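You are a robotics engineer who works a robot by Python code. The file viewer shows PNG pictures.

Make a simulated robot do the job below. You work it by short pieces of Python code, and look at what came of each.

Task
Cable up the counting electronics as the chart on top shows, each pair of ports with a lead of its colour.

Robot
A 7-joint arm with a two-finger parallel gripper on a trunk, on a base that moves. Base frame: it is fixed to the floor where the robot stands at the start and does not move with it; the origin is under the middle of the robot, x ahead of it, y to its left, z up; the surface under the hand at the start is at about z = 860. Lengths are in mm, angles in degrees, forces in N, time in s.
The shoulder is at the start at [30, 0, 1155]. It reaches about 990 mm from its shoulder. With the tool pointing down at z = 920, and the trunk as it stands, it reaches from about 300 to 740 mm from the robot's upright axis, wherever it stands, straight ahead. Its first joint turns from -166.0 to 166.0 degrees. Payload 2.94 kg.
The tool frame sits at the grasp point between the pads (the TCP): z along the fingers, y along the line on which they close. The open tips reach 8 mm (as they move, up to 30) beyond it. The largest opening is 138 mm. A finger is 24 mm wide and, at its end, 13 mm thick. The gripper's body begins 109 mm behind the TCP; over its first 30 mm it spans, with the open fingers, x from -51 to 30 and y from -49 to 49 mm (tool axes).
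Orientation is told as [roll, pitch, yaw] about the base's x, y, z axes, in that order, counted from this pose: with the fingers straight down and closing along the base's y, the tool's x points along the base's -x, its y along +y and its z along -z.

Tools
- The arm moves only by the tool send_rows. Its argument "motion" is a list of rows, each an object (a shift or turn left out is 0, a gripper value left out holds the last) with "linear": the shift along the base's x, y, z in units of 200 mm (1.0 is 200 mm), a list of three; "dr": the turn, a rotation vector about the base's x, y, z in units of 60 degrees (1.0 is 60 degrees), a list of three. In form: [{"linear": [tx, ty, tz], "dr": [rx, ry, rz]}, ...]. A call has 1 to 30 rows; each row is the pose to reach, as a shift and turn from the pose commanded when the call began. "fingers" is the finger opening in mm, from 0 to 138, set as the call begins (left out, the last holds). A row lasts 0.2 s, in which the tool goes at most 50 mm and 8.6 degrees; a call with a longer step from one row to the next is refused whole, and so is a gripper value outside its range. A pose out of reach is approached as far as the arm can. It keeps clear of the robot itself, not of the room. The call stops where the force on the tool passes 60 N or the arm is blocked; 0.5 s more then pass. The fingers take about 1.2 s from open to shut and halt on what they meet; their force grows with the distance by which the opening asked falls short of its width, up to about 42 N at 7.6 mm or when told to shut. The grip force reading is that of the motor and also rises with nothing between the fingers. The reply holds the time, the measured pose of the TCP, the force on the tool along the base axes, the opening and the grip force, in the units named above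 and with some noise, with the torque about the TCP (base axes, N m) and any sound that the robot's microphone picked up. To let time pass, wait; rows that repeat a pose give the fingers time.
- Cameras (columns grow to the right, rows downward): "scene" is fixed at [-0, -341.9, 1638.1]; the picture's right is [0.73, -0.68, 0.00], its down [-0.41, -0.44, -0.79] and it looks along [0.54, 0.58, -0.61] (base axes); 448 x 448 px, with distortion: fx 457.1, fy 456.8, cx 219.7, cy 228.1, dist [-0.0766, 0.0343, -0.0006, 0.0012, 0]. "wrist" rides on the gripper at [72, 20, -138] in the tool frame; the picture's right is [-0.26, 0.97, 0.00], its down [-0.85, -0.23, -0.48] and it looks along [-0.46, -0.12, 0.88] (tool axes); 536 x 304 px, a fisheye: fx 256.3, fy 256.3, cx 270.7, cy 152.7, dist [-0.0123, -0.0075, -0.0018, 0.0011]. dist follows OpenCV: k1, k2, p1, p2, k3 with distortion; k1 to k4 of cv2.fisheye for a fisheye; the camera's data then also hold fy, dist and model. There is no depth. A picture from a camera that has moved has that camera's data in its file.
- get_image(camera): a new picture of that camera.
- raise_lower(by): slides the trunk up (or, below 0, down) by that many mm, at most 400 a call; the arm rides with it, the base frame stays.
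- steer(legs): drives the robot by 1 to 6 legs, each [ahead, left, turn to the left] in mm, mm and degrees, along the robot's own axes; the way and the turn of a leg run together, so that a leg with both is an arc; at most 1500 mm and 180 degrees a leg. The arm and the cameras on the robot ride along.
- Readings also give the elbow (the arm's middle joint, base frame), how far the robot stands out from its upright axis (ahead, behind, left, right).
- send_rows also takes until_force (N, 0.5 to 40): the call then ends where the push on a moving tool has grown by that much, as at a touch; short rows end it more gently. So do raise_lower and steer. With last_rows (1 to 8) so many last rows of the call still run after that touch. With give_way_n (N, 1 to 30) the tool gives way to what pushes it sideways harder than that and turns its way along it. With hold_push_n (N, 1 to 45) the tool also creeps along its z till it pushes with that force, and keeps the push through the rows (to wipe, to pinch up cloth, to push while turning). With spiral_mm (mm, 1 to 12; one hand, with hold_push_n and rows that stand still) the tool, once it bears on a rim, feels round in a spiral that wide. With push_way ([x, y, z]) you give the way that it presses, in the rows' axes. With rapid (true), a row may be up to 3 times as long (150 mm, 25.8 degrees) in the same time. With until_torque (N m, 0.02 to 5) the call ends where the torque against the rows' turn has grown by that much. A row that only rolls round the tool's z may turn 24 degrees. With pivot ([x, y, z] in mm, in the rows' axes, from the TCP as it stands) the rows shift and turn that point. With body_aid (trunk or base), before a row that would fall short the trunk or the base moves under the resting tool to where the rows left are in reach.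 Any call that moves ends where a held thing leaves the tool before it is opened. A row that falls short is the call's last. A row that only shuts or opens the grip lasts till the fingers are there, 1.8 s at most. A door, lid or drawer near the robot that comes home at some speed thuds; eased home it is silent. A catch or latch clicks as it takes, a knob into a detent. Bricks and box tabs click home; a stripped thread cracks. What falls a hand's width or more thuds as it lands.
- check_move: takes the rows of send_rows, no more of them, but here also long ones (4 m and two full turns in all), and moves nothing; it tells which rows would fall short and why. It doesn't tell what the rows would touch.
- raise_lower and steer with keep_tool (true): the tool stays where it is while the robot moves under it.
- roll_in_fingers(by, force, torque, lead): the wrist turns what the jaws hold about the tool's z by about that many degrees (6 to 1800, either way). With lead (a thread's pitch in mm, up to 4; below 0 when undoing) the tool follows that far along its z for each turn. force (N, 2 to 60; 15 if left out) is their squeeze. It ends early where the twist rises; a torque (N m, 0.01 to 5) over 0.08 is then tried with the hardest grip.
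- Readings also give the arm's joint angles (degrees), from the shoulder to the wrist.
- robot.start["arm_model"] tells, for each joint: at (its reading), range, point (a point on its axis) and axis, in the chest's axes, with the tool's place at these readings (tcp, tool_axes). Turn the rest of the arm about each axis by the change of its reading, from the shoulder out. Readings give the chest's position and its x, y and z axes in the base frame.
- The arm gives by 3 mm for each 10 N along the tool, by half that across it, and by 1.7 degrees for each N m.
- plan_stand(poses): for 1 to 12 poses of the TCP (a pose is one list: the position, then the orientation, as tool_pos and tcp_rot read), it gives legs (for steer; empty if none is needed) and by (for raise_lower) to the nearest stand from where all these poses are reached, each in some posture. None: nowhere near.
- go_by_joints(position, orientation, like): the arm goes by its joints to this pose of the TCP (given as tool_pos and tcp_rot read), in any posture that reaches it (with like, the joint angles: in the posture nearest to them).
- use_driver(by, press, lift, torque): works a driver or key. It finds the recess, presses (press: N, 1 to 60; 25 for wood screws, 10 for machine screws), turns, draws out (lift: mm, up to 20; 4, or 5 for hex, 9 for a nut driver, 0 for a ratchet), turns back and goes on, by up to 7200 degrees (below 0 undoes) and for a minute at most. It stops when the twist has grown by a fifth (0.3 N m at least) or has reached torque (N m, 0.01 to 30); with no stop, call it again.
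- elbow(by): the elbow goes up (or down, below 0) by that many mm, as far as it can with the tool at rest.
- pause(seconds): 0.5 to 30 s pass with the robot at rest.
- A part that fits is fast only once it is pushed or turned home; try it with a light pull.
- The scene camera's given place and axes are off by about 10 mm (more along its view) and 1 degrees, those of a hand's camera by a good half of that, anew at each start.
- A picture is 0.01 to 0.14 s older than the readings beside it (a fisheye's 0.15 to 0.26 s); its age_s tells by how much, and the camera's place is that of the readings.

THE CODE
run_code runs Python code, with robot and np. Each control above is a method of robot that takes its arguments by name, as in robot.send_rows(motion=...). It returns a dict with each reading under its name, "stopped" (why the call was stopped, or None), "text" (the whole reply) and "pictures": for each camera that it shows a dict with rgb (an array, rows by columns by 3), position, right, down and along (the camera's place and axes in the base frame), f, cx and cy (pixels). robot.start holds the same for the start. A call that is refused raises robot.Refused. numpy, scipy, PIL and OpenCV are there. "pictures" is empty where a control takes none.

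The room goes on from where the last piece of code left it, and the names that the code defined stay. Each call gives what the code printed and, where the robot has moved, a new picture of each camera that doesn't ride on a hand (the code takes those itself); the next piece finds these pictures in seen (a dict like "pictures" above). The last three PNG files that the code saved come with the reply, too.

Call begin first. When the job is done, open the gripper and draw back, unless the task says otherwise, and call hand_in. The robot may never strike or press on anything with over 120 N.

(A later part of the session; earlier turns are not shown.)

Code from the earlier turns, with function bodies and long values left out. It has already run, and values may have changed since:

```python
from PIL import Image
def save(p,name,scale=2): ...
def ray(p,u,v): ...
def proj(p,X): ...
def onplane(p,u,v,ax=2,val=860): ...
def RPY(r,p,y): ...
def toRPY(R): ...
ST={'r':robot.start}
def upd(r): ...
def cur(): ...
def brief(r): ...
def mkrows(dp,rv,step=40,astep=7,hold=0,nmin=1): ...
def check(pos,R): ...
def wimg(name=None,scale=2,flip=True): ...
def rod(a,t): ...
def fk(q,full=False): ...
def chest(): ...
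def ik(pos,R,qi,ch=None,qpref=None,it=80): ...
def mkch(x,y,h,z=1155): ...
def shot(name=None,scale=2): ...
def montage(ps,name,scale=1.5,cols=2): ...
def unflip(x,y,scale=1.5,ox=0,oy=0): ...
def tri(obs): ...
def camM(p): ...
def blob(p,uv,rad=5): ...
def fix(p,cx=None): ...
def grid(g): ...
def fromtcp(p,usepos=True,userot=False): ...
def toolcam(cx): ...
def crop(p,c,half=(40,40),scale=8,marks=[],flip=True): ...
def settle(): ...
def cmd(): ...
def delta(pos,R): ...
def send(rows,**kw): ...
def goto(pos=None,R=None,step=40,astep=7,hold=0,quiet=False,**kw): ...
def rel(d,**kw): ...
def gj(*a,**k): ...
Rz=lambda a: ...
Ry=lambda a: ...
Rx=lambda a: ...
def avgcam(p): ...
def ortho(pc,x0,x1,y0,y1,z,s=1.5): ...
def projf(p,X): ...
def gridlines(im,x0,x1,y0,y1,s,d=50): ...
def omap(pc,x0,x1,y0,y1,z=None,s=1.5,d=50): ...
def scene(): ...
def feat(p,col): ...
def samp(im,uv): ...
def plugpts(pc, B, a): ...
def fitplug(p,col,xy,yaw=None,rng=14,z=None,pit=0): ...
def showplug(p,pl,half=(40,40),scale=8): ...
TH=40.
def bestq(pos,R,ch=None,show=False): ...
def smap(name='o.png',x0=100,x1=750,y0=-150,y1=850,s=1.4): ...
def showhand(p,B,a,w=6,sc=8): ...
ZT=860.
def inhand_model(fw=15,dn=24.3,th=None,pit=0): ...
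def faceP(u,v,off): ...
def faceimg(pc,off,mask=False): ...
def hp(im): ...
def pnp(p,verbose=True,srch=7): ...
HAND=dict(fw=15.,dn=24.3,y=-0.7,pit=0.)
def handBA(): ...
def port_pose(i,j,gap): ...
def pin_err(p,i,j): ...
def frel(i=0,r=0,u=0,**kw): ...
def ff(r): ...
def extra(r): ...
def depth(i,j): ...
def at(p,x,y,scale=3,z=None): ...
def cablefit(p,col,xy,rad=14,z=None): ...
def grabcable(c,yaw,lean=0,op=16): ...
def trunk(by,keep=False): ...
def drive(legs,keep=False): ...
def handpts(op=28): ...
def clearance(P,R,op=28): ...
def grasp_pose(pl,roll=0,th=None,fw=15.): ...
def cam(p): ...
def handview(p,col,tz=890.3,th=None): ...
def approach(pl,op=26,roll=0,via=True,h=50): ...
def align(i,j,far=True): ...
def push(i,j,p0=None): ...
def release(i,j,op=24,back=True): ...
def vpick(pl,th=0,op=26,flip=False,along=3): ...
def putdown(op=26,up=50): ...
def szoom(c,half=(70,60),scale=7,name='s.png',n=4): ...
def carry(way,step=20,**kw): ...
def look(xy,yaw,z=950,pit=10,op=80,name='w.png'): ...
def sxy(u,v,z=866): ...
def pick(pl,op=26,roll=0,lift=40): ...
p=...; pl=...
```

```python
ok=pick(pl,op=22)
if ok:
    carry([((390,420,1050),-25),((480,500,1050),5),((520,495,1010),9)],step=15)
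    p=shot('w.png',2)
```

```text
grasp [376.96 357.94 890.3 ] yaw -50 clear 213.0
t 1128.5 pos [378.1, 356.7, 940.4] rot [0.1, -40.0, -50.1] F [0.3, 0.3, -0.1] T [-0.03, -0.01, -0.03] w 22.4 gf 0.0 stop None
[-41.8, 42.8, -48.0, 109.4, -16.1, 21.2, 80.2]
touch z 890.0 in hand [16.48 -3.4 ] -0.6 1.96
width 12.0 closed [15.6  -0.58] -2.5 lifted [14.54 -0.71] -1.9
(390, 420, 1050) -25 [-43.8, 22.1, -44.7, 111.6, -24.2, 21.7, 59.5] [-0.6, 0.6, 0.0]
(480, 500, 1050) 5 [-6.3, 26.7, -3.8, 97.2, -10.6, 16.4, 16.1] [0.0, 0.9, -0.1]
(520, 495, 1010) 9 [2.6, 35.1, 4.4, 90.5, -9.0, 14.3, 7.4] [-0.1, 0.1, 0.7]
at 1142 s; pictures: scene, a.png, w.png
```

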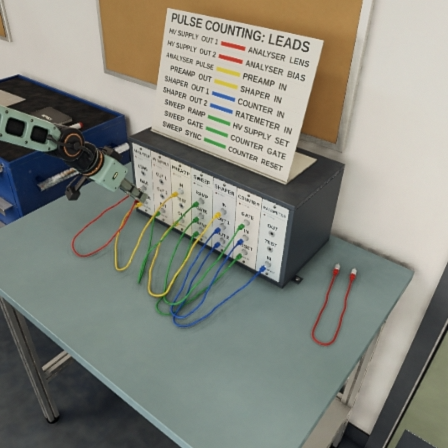

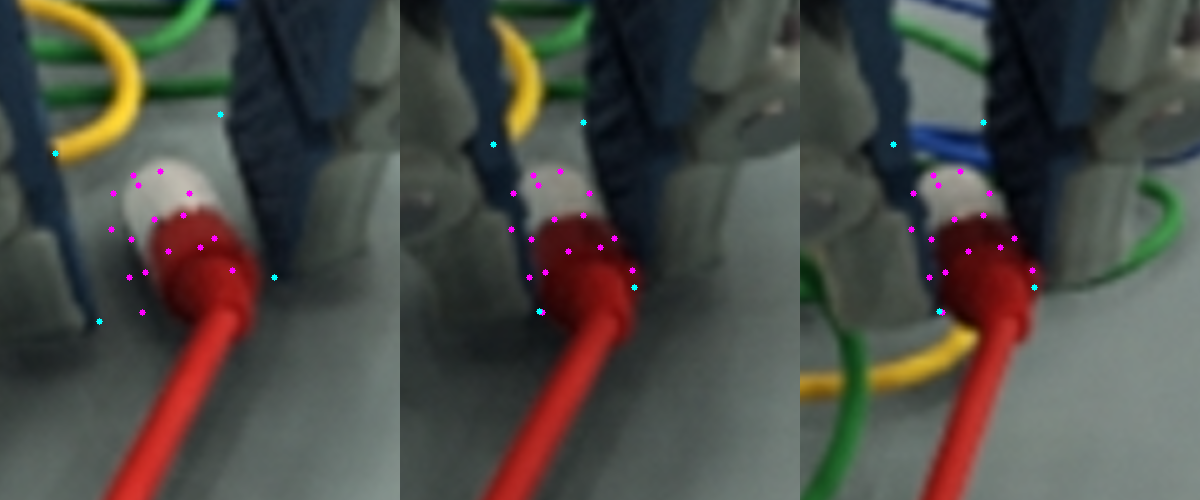

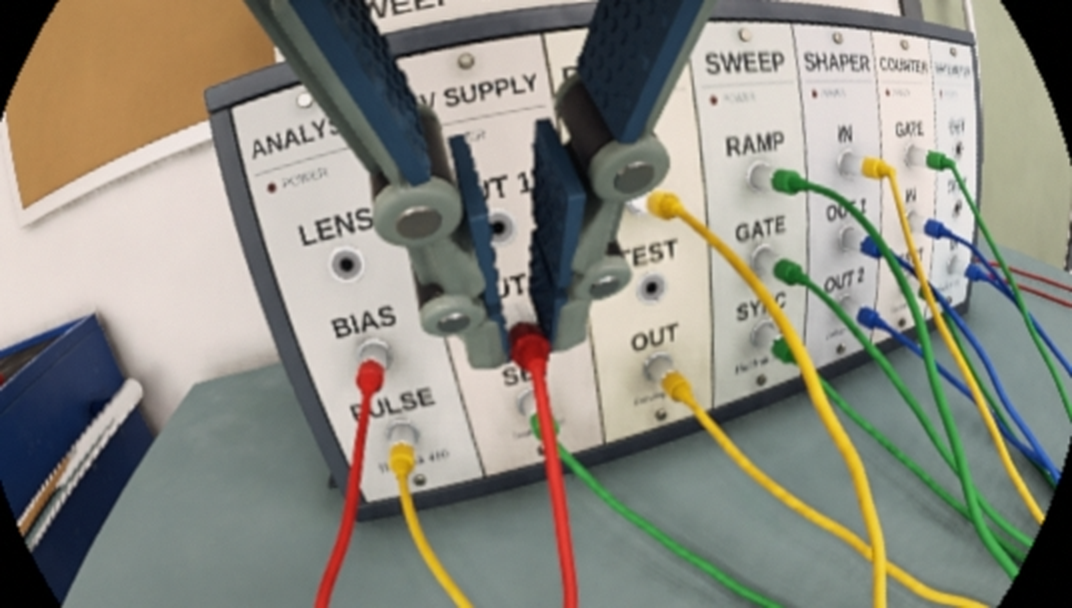

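```python
p=align(1,1)
if push(1,1,p):
    release(1,1)
    goto((420,440,1130),RPY(0,-25,9))
    drive([[0,-380,0],[130,0,0]])
    print(sxy(337,272),sxy(353,276))
    print(ST['r']['joint angles'])
```

```text
t 1142.8 pos [537.9, 495.3, 982.8] rot [-0.2, -40.3, 9.0] F [-0.6, 0.8, -1.2] T [0.02, 0.05, -0.01] w 12.0 gf 42.4 stop None
[2.7, 39.7, 4.2, 87.0, -9.1, 13.2, 7.1]
pnp n 24 rms 0.15 tcp [537.6  495.98 982.45] read [537.9 495.4 982.9] rpy [ -0.08 -40.22   8.97]
pin rel port (in, right, up) [-25.55  -2.69  -2.55]
pnp n 25 rms 0.21 tcp [557.79 496.32 986.1 ] read [557.5 495.6 987.8] rpy [ -0.07 -40.27   8.97]
pin rel port (in, right, up) [-5.54  0.19  1.13]
stage1 [-3.31 -0.61  0.29] 4.4 []
stage2 [-3.68 -0.74 -0.97] 11.42 ['heard: snap', "stopped in row 11: the force on the tool changed by as much as was asked; the commanded pose now lies on the row's line, as far along as the tool got"] []
pull test [ 2.72 -0.37 -2.1 ] 11.36 []
t 1158.7 pos [421.3, 442.1, 1132.0] rot [0.0, -25.6, 8.9] F [0.3, 0.0, -0.2] T [0.02, 0.02, 0.0] w 24.3 gf 0.2 stop None
t 1163.6 pos [601.9, 88.7, 1131.9] rot [-0.2, -25.5, 8.6] F [0.5, -0.4, 0.3] T [0.0, 0.03, -0.01] w 24.3 gf 0.1 stop None
[-39.9, 27.4, 8.3] [-35.7, 28.1, 1117.1]
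[807.48  69.98 866.  ] [825.08  35.11 866.  ]
[12.1, 19.1, 10.8, 88.0, -3.1, 47.7, -1.5]
at 1164 s; pictures: scene, b.png
```

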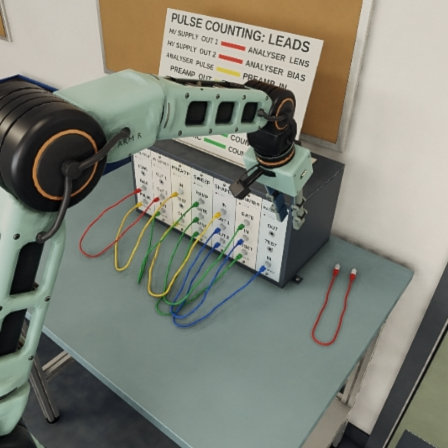

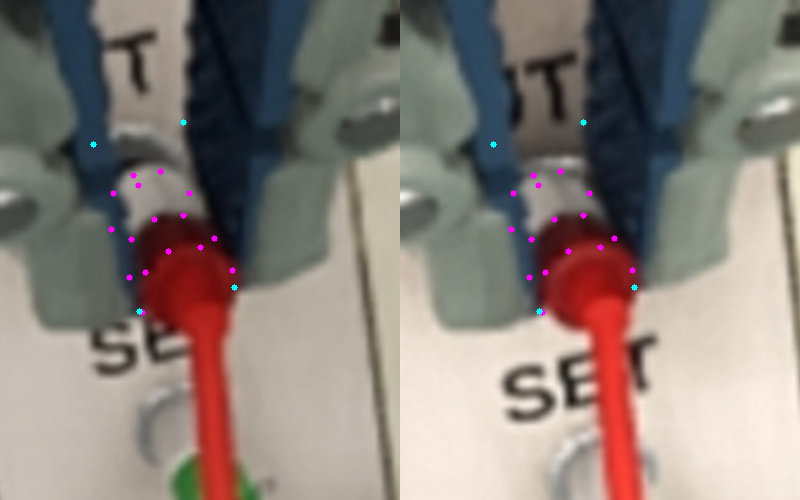

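```python
goto((620,10,1060),RPY(0,-25,12))
check((775,22,950),RPY(0,-25,17))
p=look((775,22),17,pit=-25,z=950,op=70)
for xy in [(807,70),(825,35)]:
    pl=fitplug(p,'r',xy,18,18); print(pl,clearance(*grasp_pose(pl),26).min(),bestq(*grasp_pose(pl))[1:3])
```

```text
t 1165.1 pos [616.6, 9.5, 1058.6] rot [0.3, -25.1, 12.0] F [0.1, 0.2, 0.9] T [0.0, -0.01, 0.01] w 24.3 gf 0.1 stop None
every row is in reach
t 1166.6 pos [774.9, 22.3, 947.9] rot [0.0, -24.9, 17.1] F [0.1, 0.2, -0.2] T [-0.01, -0.01, 0.01] w 69.7 gf 0.0 stop None
[16.3, 60.3, 11.1, 47.4, -0.9, 49.4, -21.1]
{'B': array([813.51,  72.49, 866.  ]), 'yaw': np.float64(21.85427598627848), 'a': array([0.93, 0.37, 0.  ]), 'score': np.float64(2.1313695907592773), 'col': 'r'} 29.0 (array([ 13.22,  61.19,   4.37,  61.96,  32.78,  23.61, -52.34]), np.float64(2.830534399195415e-13))
{'B': array([830.44,  33.73, 866.  ]), 'yaw': np.float64(22.803636280001655), 'a': array([0.92, 0.39, 0.  ]), 'score': np.float64(2.1119134426116943), 'col': 'r'} 72.0 (array([ 16.29,  65.38,   4.02,  53.29,  32.14,  29.71, -54.01]), np.float64(3.045015292563438e-13))
at 1167 s; pictures: scene, w.png
```

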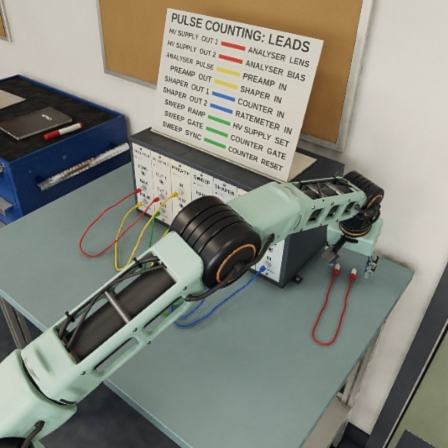

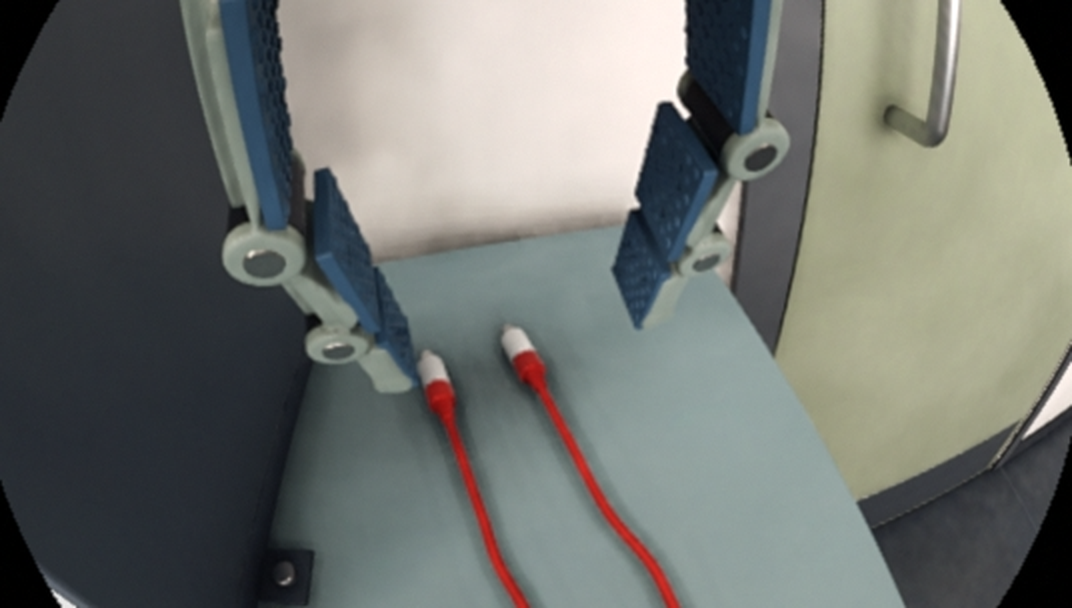

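```python
ok=pick(pl)
if ok:
    carry([((760,20,1080),18),((660,20,1230),12)],step=15)
    trunk(70)
    carry([((540,40,1430),9)],step=10)
    robot.pause(seconds=2)
    save(scene(),'s.png',2)
```

```text
grasp [816.61  27.92 890.3 ] yaw 23 clear 72.0
t 1168.1 pos [817.4, 29.2, 941.0] rot [0.2, -39.7, 22.7] F [0.6, -0.5, 0.1] T [-0.03, -0.02, -0.03] w 25.4 gf 0.4 stop None
[23.7, 62.8, 21.8, 52.7, 3.3, 31.9, -36.2]
touch z 889.9 in hand [18.62 -0.07] 0.4 2.12
touch z 889.6 in hand [17.23  0.47] 0.7 2.12
width 11.9 closed [17.63 -1.11] 0.6 lifted [16.58 -1.08] 0.1
(760, 20, 1080) 18 [26.0, 41.7, 19.9, 68.3, 5.0, 34.8, -28.4] [0.2, 0.8, -0.2]
(660, 20, 1230) 12 [27.1, 18.9, 17.7, 78.8, 6.7, 44.5, -19.1] [0.1, 0.6, -0.5]
t 1186.1 pos [660.5, 20.4, 1301.1] rot [0.1, -40.1, 12.0] F [-0.9, -0.4, 0.1] T [0.01, -0.03, 0.0] w 11.9 gf 41.2 stop None
(540, 40, 1430) 9 [27.7, 0.0, 16.5, 80.3, 8.8, 60.7, -13.5] [-0.6, -0.2, 0.8]
at 1194 s; pictures: scene, a.png, s.png
```

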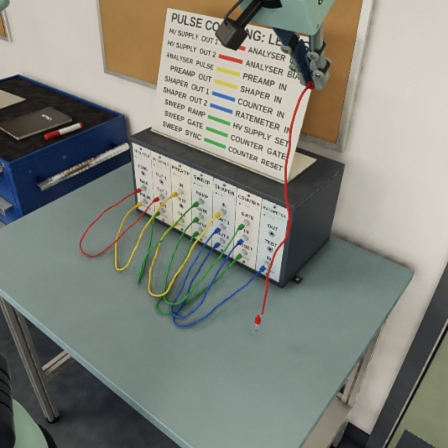

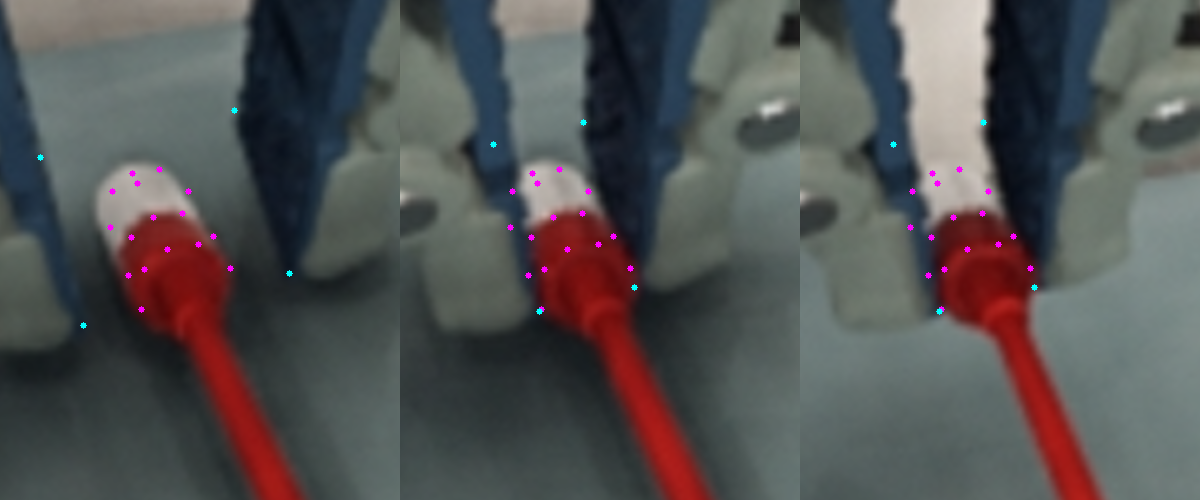

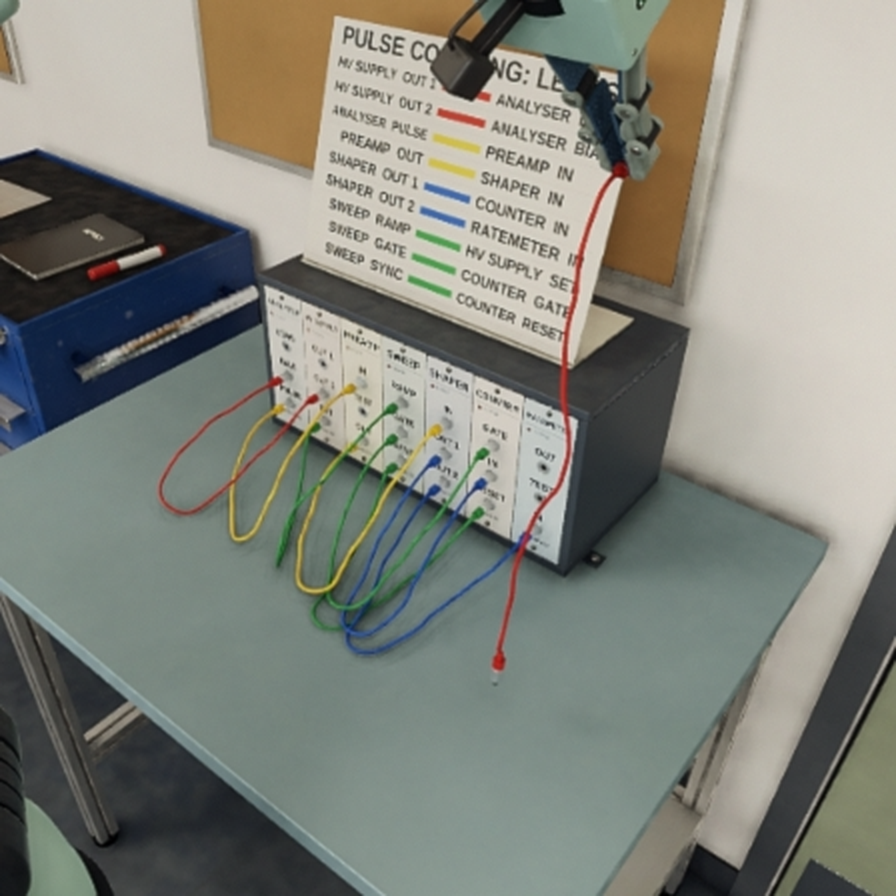

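```python
carry([((560,40,1430),9,30)],step=8)
r=upd(robot.steer(legs=[[-175,0,0],[0,350,0]],until_force=15)); ST['cmd']=None; brief(r); print(r['robot x, y, heading'],r['joint angles'])
robot.pause(seconds=3)
szoom((130,270),(120,120),3.6,n=1)
```

```text
(560, 40, 1430) 9 [23.7, 12.0, 18.0, 61.7, 0.2, 77.1, -7.6] [-0.4, 0.8, 0.0]
t 1208.8 pos [342.0, 358.2, 1428.0] rot [0.1, -30.2, 8.4] F [0.3, -1.2, -0.2] T [0.0, 0.01, 0.01] w 11.9 gf 41.8 stop None
[-254.9, 351.4, 8.0] [23.7, 11.9, 18.0, 61.9, 0.3, 76.9, -7.7]
at 1212 s; pictures: scene, s.png
```

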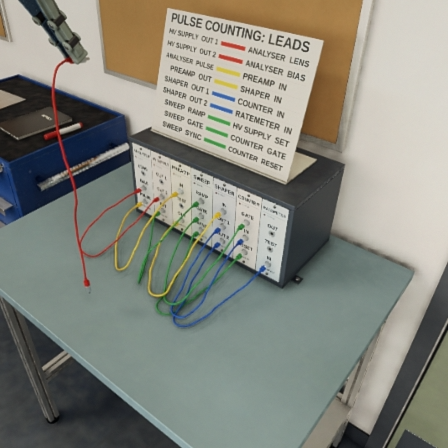

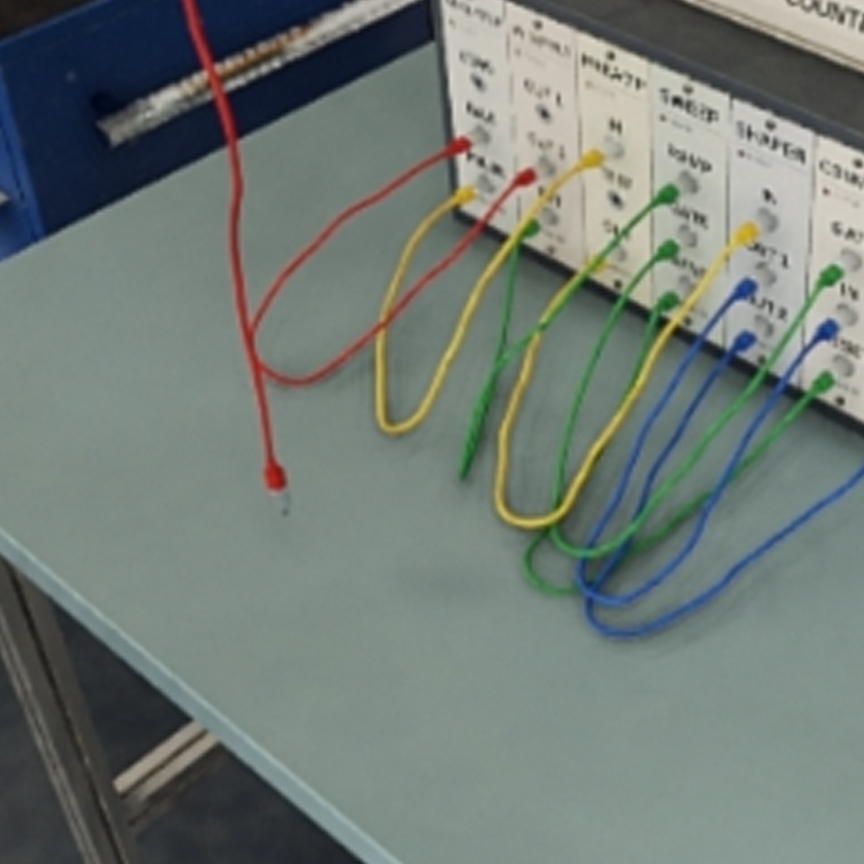

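```python
carry([((352,365,1350),9,30)],step=6)
robot.pause(seconds=1.5)
trunk(-1) if False else None
carry([((345,490,1290),9,28),((355,600,1180),15,28),((430,615,1110),15,38),((500,570,1060),9)],step=12)
szoom((130,270),(120,120),3.6,n=1)
```

```text
(352, 365, 1350) 9 [24.2, 9.6, 17.6, 78.0, 1.7, 63.1, -9.1] [-0.7, 0.2, -0.6]
(345, 490, 1290) 9 [10.3, 11.7, 20.8, 84.8, -9.5, 56.4, 11.2] [0.1, 0.3, -0.2]
(355, 600, 1180) 15 [-1.8, 22.3, 20.6, 88.5, -19.4, 44.4, 22.9] [-0.6, 0.4, -0.2]
(430, 615, 1110) 15 [-6.0, 32.3, 14.1, 89.1, -31.4, 24.3, 32.8] [0.1, 1.1, 0.6]
(500, 570, 1060) 9 [-5.4, 42.7, 8.4, 80.2, -32.6, 20.4, 35.3] [0.5, -0.5, 0.2]
at 1228 s; pictures: scene, s.png
```

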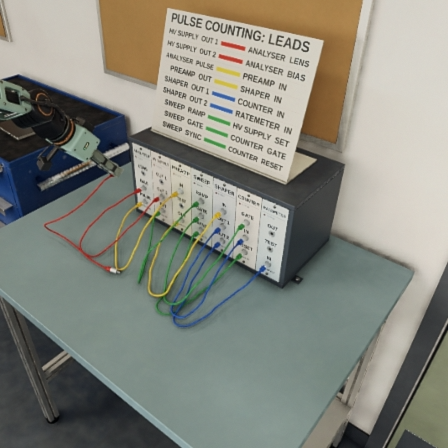

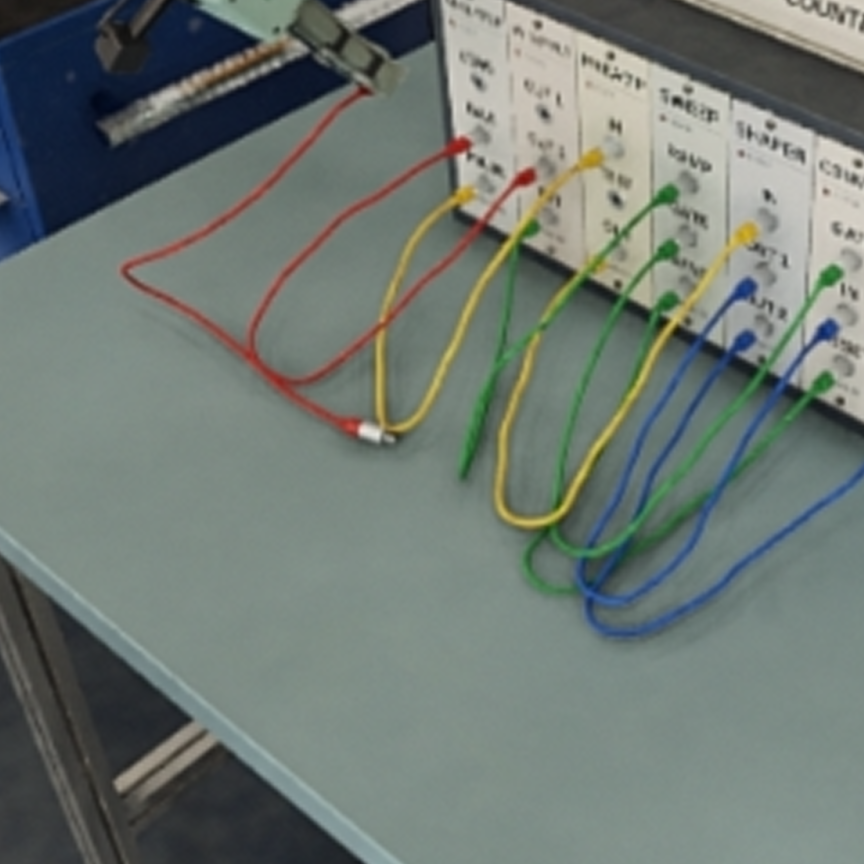

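```python
carry([((415,520,1050),9)],step=10)
szoom((130,270),(120,120),3.6,name='s0.png',n=1)
carry([((515,555,1035),9)],step=8)
szoom((130,270),(120,120),3.6,n=1)
```

```text
(415, 520, 1050) 9 [-9.2, 30.1, -0.8, 104.2, -34.8, 7.3, 40.5] [0.6, -1.1, 0.4]
(515, 555, 1035) 9 [-4.2, 46.2, 7.9, 78.1, -31.7, 18.6, 33.3] [0.6, 1.0, 1.0]
at 1234 s; pictures: scene, s0.png, s.png
```

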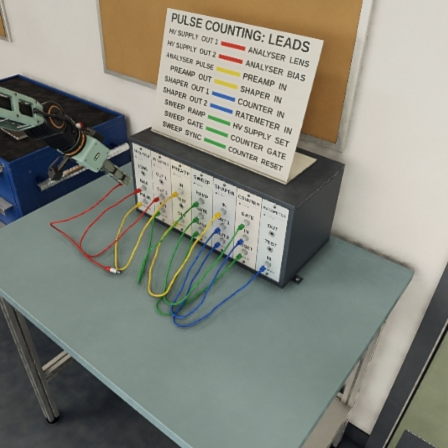

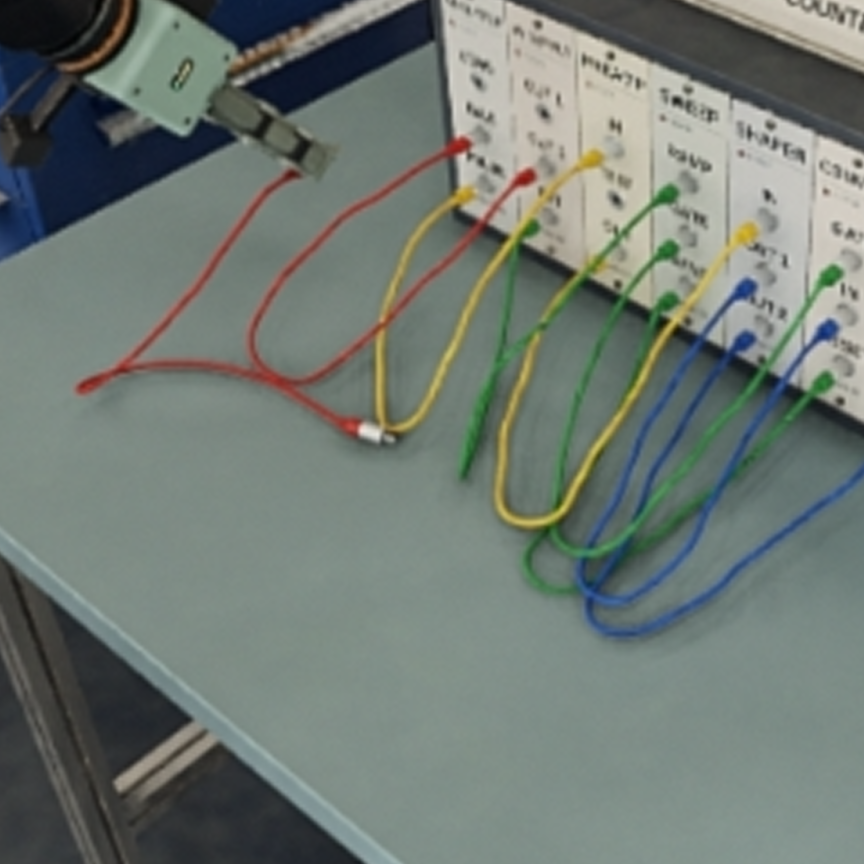

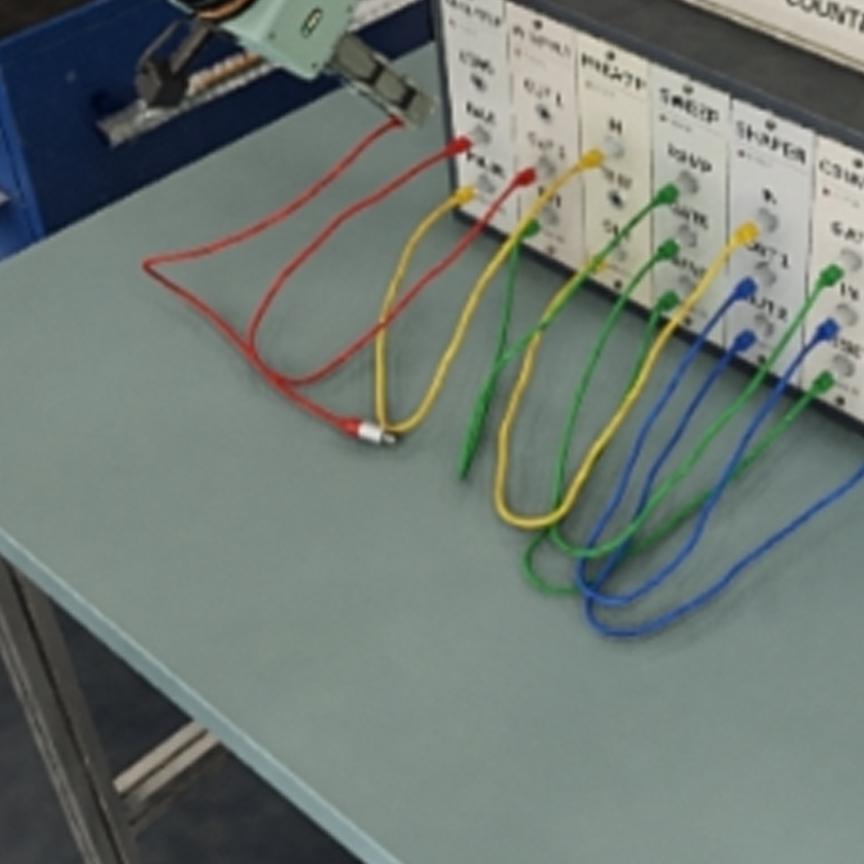

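```python
HAND['fw']=16.5
p=align(0,0)
if push(0,0,p):
    release(0,0)
    goto((430,500,1110),RPY(0,-15,0))
    drive([[60,0,0]])
    xy=sxy(10+360/3.6,150+430/3.6); print(xy)
    p=look(xy+[-30,15,0],-10,pit=12,z=1000,op=110)
    pl=fitplug(p,'r',xy,None,20); print(pl)
    Image.fromarray(omap(cam(p),290,520,340,640,ZT+4,3.4,50)).save('o.png')
```

```text
t 1234.7 pos [524.9, 560.7, 1030.2] rot [0.3, -39.9, 8.9] F [-0.4, 0.1, -0.4] T [0.03, 0.0, 0.0] w 11.9 gf 42.2 stop None
[-4.2, 48.5, 8.5, 74.5, -31.5, 19.8, 32.5]
pnp n 20 rms 0.19 tcp [ 524.3   561.57 1030.6 ] read [ 525.   560.6 1030.2] rpy [  0.23 -39.95   8.93]
pin rel port (in, right, up) [-27.8   -1.54   0.23]
pnp n 18 rms 0.23 tcp [ 546.4   563.79 1030.44] read [ 547.6  563.8 1030. ] rpy [  0.24 -39.92   8.93]
pin rel port (in, right, up) [-5.64 -0.21  0.05]
stage1 [-4.57 -0.3  -1.53] 4.24 []
stage2 [-4.31 -0.22 -0.51] 10.29 ['heard: snap', "stopped in row 9: the force on the tool changed by as much as was asked; the commanded pose now lies on the row's line, as far along as the tool got"] []
pull test [ 2.05 -1.71 -1.82] 10.36 []
t 1249.7 pos [430.9, 498.6, 1111.1] rot [0.0, -15.1, 0.1] F [0.6, 0.3, 0.2] T [0.02, -0.04, -0.01] w 24.3 gf 0.1 stop None
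t 1250.9 pos [492.0, 507.0, 1110.5] rot [-0.1, -15.1, 0.1] F [0.2, -1.2, -0.5] T [0.01, 0.0, -0.01] w 24.3 gf 0.1 stop None
[-194.6, 358.3, 7.9] [-194.4, 360.7, 1185.7]
[396.63 443.92 866.  ]
t 1252.8 pos [364.8, 460.7, 1001.0] rot [0.1, 12.0, -9.8] F [-0.3, -0.1, 0.3] T [0.0, -0.01, 0.01] w 109.4 gf 0.1 stop None
[9.6, 45.4, 16.6, 76.8, -7.8, 70.5, 24.3]
{'B': array([394.77, 440.15, 866.  ]), 'yaw': np.float64(-67.47371466806578), 'a': array([ 0.38, -0.92,  0.  ]), 'score': np.float64(2.0242760181427), 'col': 'r'}
at 1253 s; pictures: scene, b.png, w.png, o.png
```

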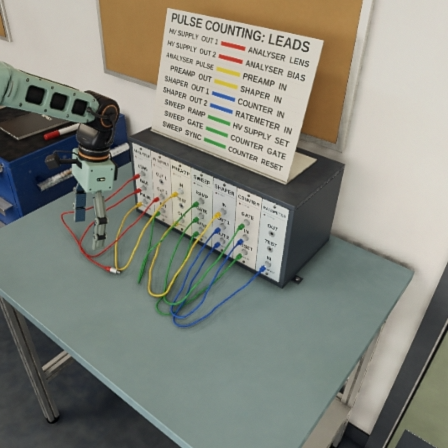

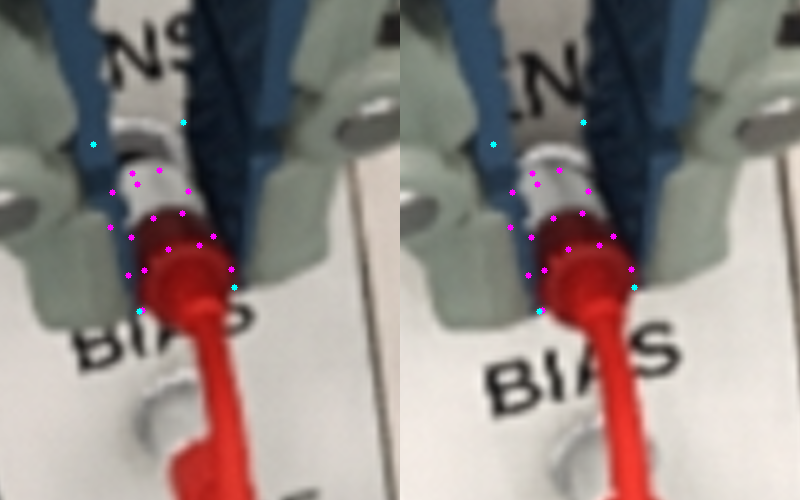

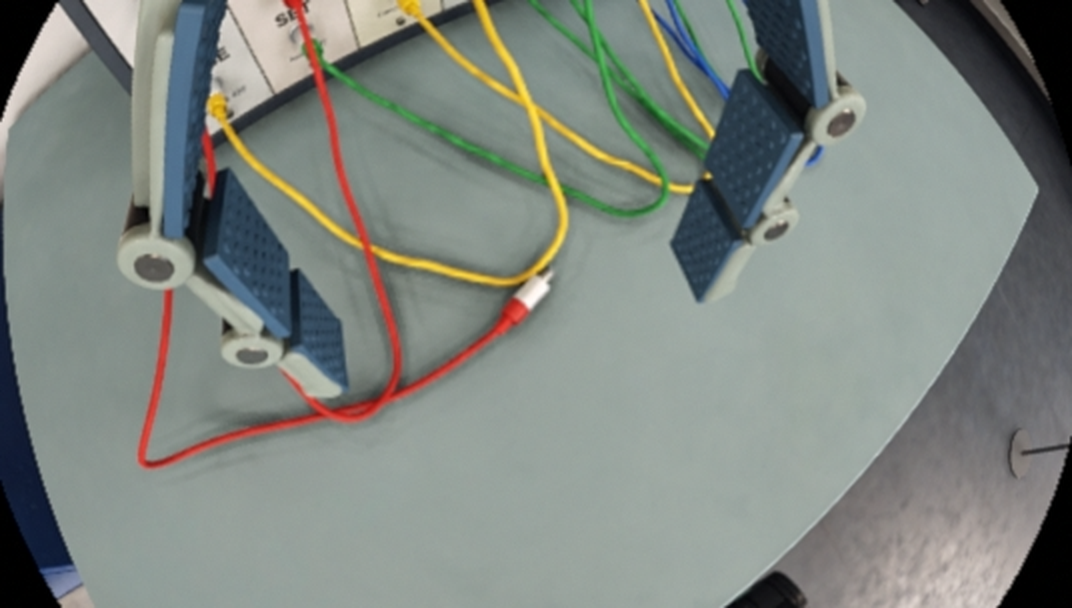

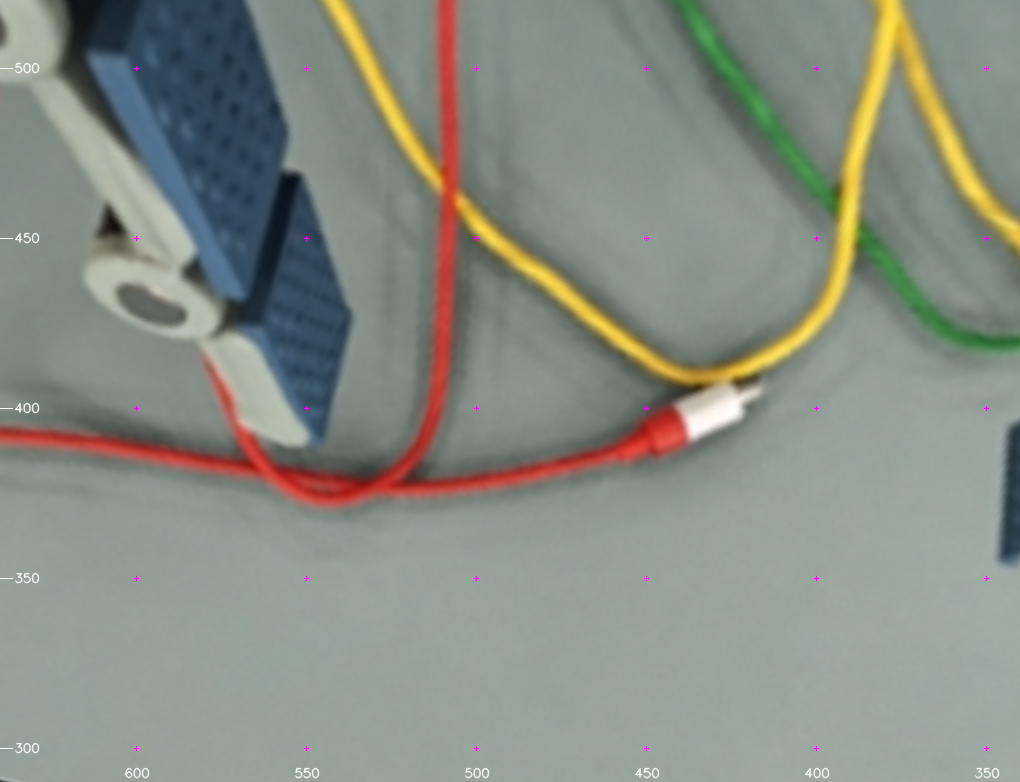

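```python
c,yw=cablefit(p,'r',(382,476),9)
if yw>0: yw-=180
goto((c[0]-10,c[1],990),RPY(0,0,yw),fingers=16)
grabcable(c,yw)
rel((-75,-5,0),step=8,quiet=True,hold=1)
rel((0,0,-7),quiet=True,hold=1)
send([{'linear':[0,0,0]}],fingers=20)
rel((0,0,60),quiet=True)
p=look((320,450),-30,pit=10,z=975,op=110)
Image.fromarray(omap(cam(p),230,460,340,640,ZT+4,3.4,50)).save('o.png')
```

```text
cable [383.18 476.32 862.  ] -76.6 [1.32 5.05]
t 1255.6 pos [372.8, 476.1, 989.3] rot [0.0, -0.1, -76.8] F [0.6, -0.1, 0.6] T [0.0, -0.02, -0.01] w 16.3 gf 0.1 stop None
t 1258.8 pos [382.8, 476.3, 888.0] rot [0.1, -0.1, -76.6] F [0.6, -0.4, 0.5] T [-0.01, 0.0, -0.01] w 16.3 gf 0.1 stop stopped in row 6: the force on the tool changed by as much as was asked; the commanded pose now lies on the row's line, as far along as the tool got
t 1261.1 pos [381.3, 477.1, 886.9] rot [0.0, -0.1, -76.6] F [0.3, 0.6, 0.2] T [0.05, -0.01, 0.0] w 2.3 gf 41.9 stop None
t 1262.4 pos [382.0, 477.5, 896.3] rot [0.1, -0.1, -76.5] F [-0.6, -0.3, -0.2] T [-0.03, -0.01, 0.01] w 2.3 gf 42.1 stop None
t 1269.4 pos [320.2, 449.4, 974.8] rot [0.3, 10.2, -29.4] F [-0.2, 0.0, -0.3] T [0.0, 0.02, -0.03] w 109.8 gf 0.0 stop None
[11.5, 38.3, 14.2, 94.4, -2.9, 56.3, 39.4]
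at 1270 s; pictures: scene, w.png, o.png
```

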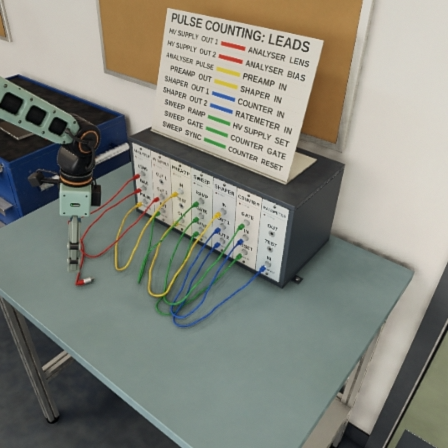

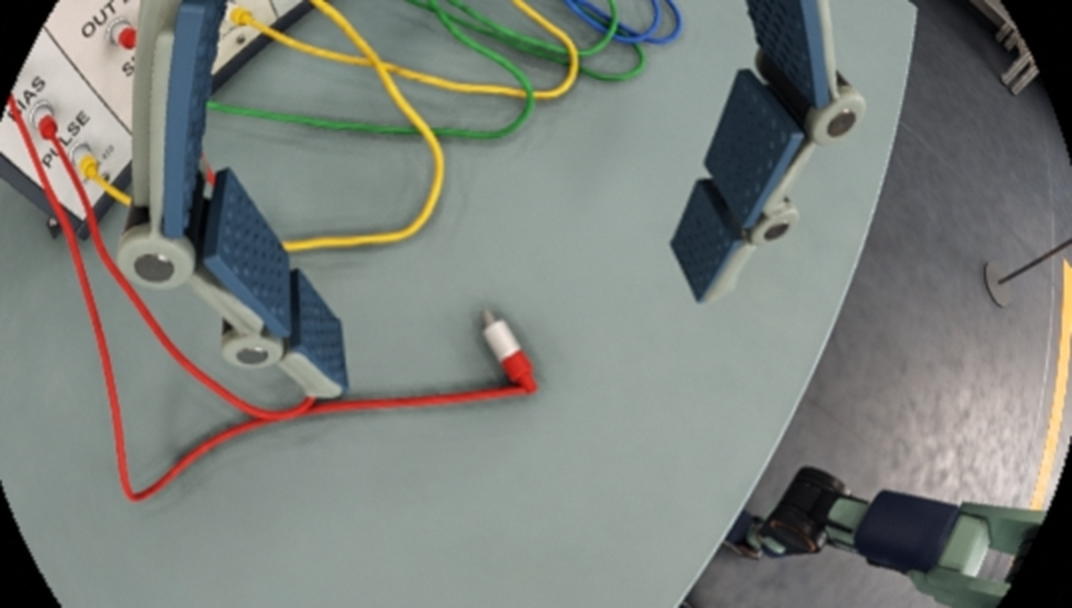

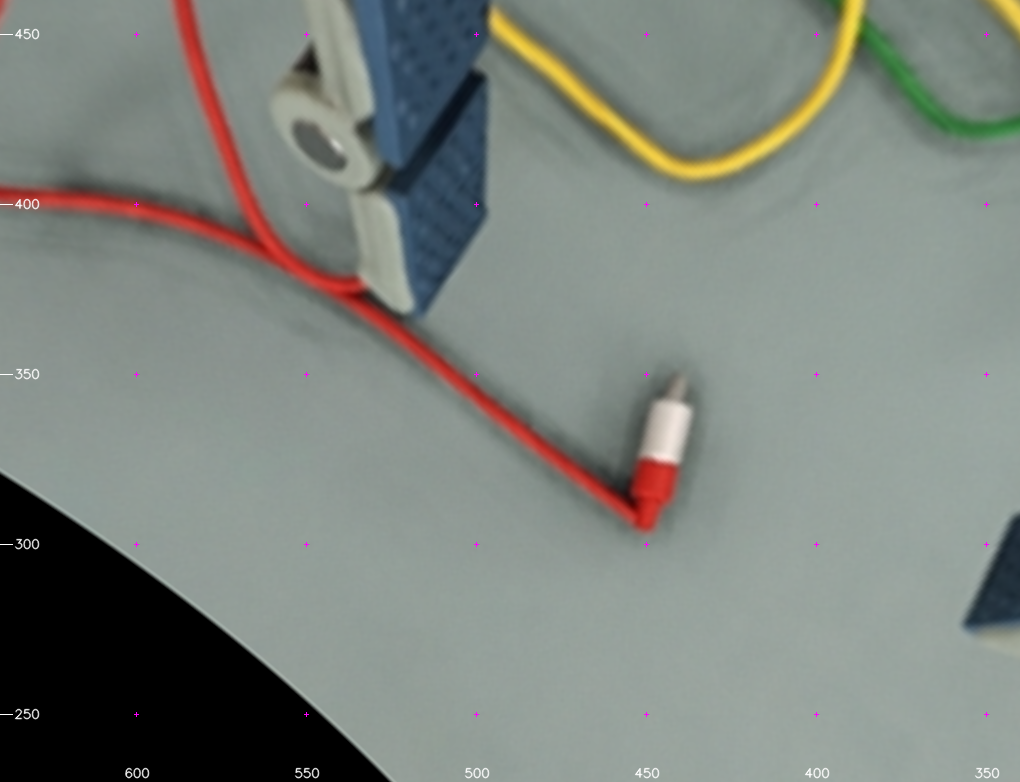

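```python
pl=fitplug(p,'r',(323,446),-13,8); print(pl)
P,R=grasp_pose(pl,fw=3)
r=goto(P+[0,0,50],R,fingers=22); print(r['joint angles']); goto(P+[0,0,9],R,hold=2,step=20)
r=send(mkrows([0,0,-14],[0,0,0],1.5),until_force=3); brief(r)
assert r['tool_pos'][2]<893
r=send([{'linear':[0,0,0]}],fingers=0); brief(r)
assert 10.5<r['gripper_width']<13.5
rel((0,0,15),quiet=True,step=10)
goto((322,420,910),RPY(0,-TH,-85),step=15)
putdown()
p=look((320,425),-55,pit=10,z=955,op=90)
pl=fitplug(p,'r',(322,417),None,22); print(pl)
```

```text
{'B': array([323.52, 446.73, 866.  ]), 'yaw': np.float64(-15.089200388918584), 'a': array([ 0.97, -0.26,  0.  ]), 'score': np.float64(2.1090731620788574), 'col': 'r'}
t 1272.0 pos [320.5, 447.5, 941.8] rot [0.1, -39.5, -14.9] F [-0.2, 0.0, 1.2] T [0.06, 0.04, 0.03] w 22.2 gf 0.1 stop None
[-63.3, 48.2, -56.0, 133.3, -30.7, -16.6, 83.0]
t 1273.1 pos [318.5, 447.7, 898.7] rot [-0.2, -39.9, -14.7] F [0.4, 0.5, 0.6] T [-0.01, -0.01, -0.04] w 22.2 gf 0.1 stop None
t 1275.4 pos [318.6, 447.0, 890.7] rot [-0.2, -39.9, -14.7] F [0.5, 0.0, 1.9] T [0.02, 0.01, 0.04] w 22.2 gf 0.1 stop stopped in row 9: the force on the tool changed by as much as was asked; the commanded pose now lies on the row's line, as far along as the tool got
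t 1276.8 pos [319.8, 445.4, 891.0] rot [-0.2, -39.9, -14.7] F [1.0, -0.4, -0.3] T [-0.01, 0.0, 0.03] w 12.2 gf 41.8 stop None
t 1280.2 pos [321.8, 419.2, 909.1] rot [-0.1, -40.0, -85.1] F [0.2, -0.1, 0.2] T [0.01, -0.03, 0.01] w 12.2 gf 42.1 stop None
t 1286.9 pos [320.2, 424.4, 954.9] rot [-0.2, 10.1, -54.9] F [0.3, -0.1, -0.5] T [0.01, -0.01, -0.04] w 90.1 gf 0.1 stop None
[-3.5, 37.9, -11.9, 98.6, 20.1, 51.6, 42.9]
{'B': array([323.74, 417.09, 866.  ]), 'yaw': np.float64(-85.33985520656063), 'a': array([ 0.08, -1.  ,  0.  ]), 'score': np.float64(2.0636143684387207), 'col': 'r'}
at 1287 s; pictures: scene, w.png
```

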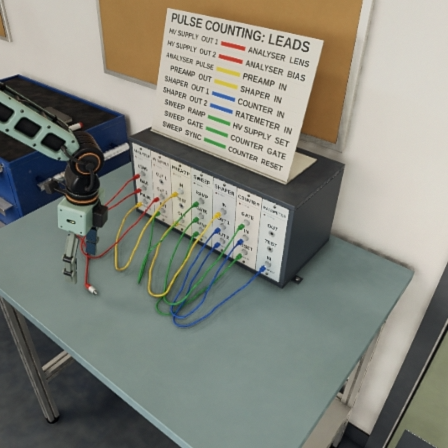

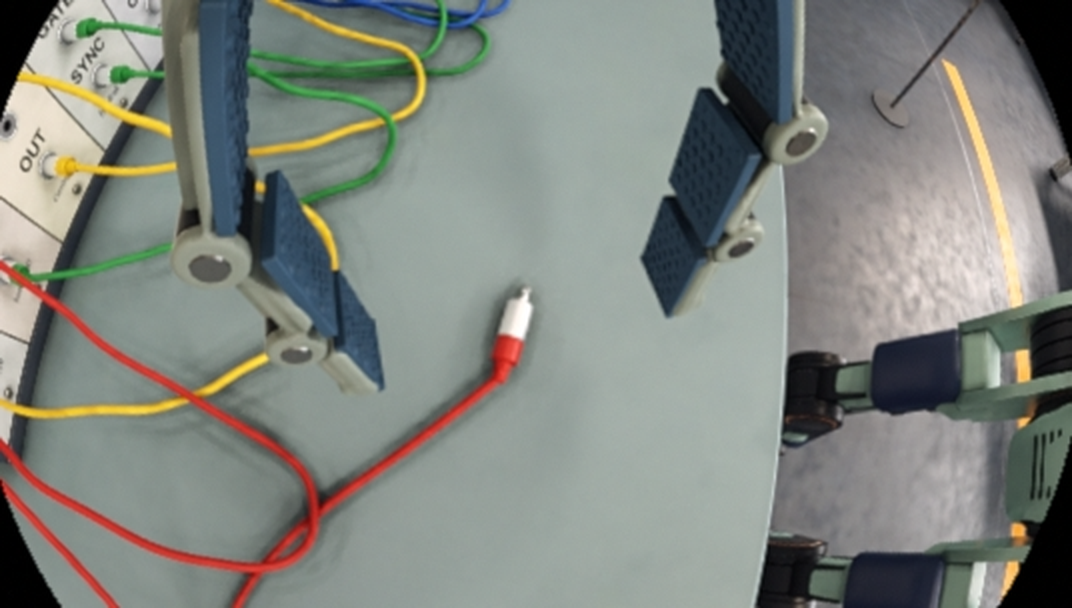

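```python
print(pl)
ok=pick(pl)
print(ok)
```

```text
{'B': array([323.74, 417.09, 866.  ]), 'yaw': np.float64(-85.33985520656063), 'a': array([ 0.08, -1.  ,  0.  ]), 'score': np.float64(2.0636143684387207), 'col': 'r'}
grasp [322.52 432.04 890.3 ] yaw -85 clear 204.0
t 1289.5 pos [323.3, 433.6, 940.7] rot [0.4, -40.1, -85.6] F [0.8, 0.0, -0.1] T [0.0, -0.04, 0.0] w 25.6 gf 0.1 stop None
[-49.9, 57.8, -44.5, 94.2, -1.1, 53.1, 111.0]
touch z 889.4 in hand [14.34 -0.65] -2.2 2.03
touch z 891.2 in hand [16.16  0.19] -2.4 1.93
width 12.1 closed [17.48 -0.45] -2.6 lifted [17.02 -0.28] -4.1
True
at 1299 s; pictures: scene, a.png
```

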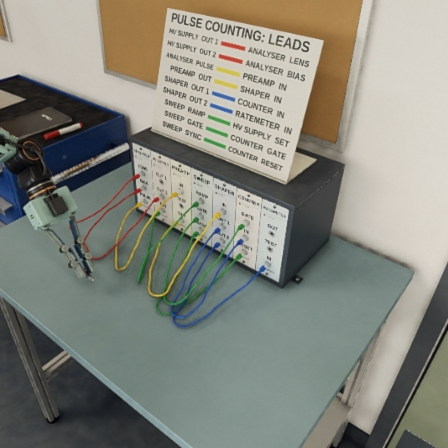

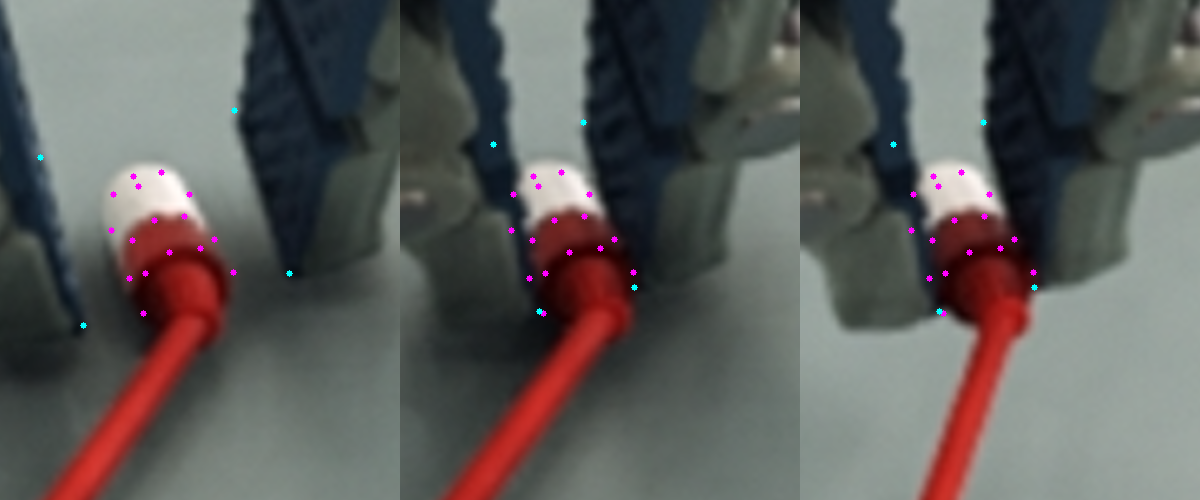

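```python
r=carry([((310,470,1000),-50)])
shot('w.png')
```

```text
(310, 470, 1000) -50 [-65.9, 42.4, -50.4, 115.2, -17.4, 30.5, 98.3] [0.4, 0.6, 0.4]
at 1302 s; pictures: scene, w.png
```

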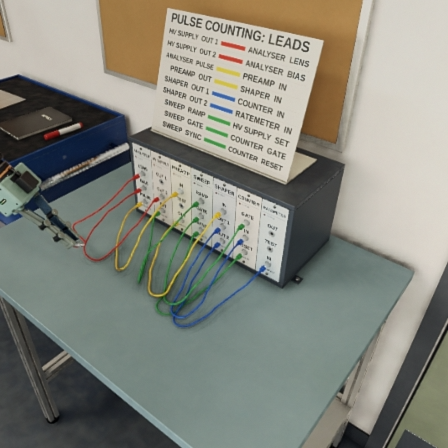

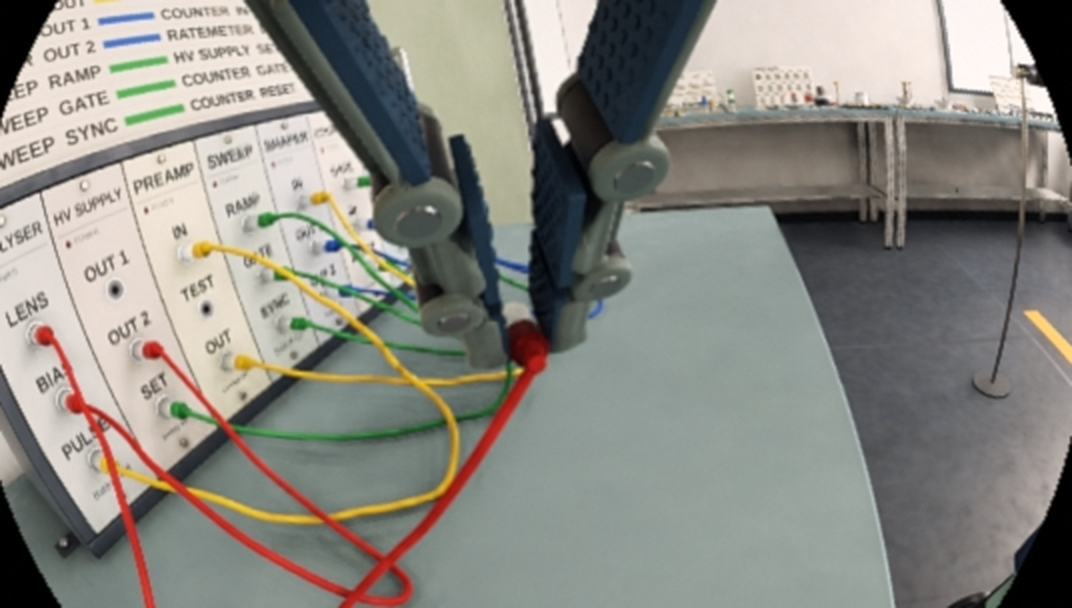

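```python
carry([((420,510,1110),-10),((515,495,1060),9)])
p=align(1,0)
shot('w.png')
```

```text
(420, 510, 1110) -10 [-42.9, 23.5, -33.5, 108.7, -26.0, 18.6, 55.9] [0.5, -0.9, -0.1]
(515, 495, 1060) 9 [-1.6, 33.6, 3.2, 96.3, -19.7, 10.6, 20.7] [-0.8, 0.0, 0.0]
t 1306.8 pos [540.5, 493.2, 1030.5] rot [-0.1, -40.2, 8.7] F [0.8, -0.1, 0.3] T [0.0, -0.02, 0.02] w 12.1 gf 41.4 stop None
[-1.4, 39.3, 2.7, 91.8, -19.8, 9.3, 20.4]
pnp n 21 rms 0.17 tcp [ 539.02  493.9  1030.25] read [ 540.7  493.2 1030.2] rpy [ -0.26 -40.1    8.74]
pin rel port (in, right, up) [-24.86  -0.11  -0.01]
pnp n 22 rms 0.18 tcp [ 558.91  496.56 1029.24] read [ 559.1  496.6 1029.1] rpy [ -0.26 -40.15   8.71]
pin rel port (in, right, up) [-4.79  0.47 -0.99]
at 1310 s; pictures: scene, w.png
```

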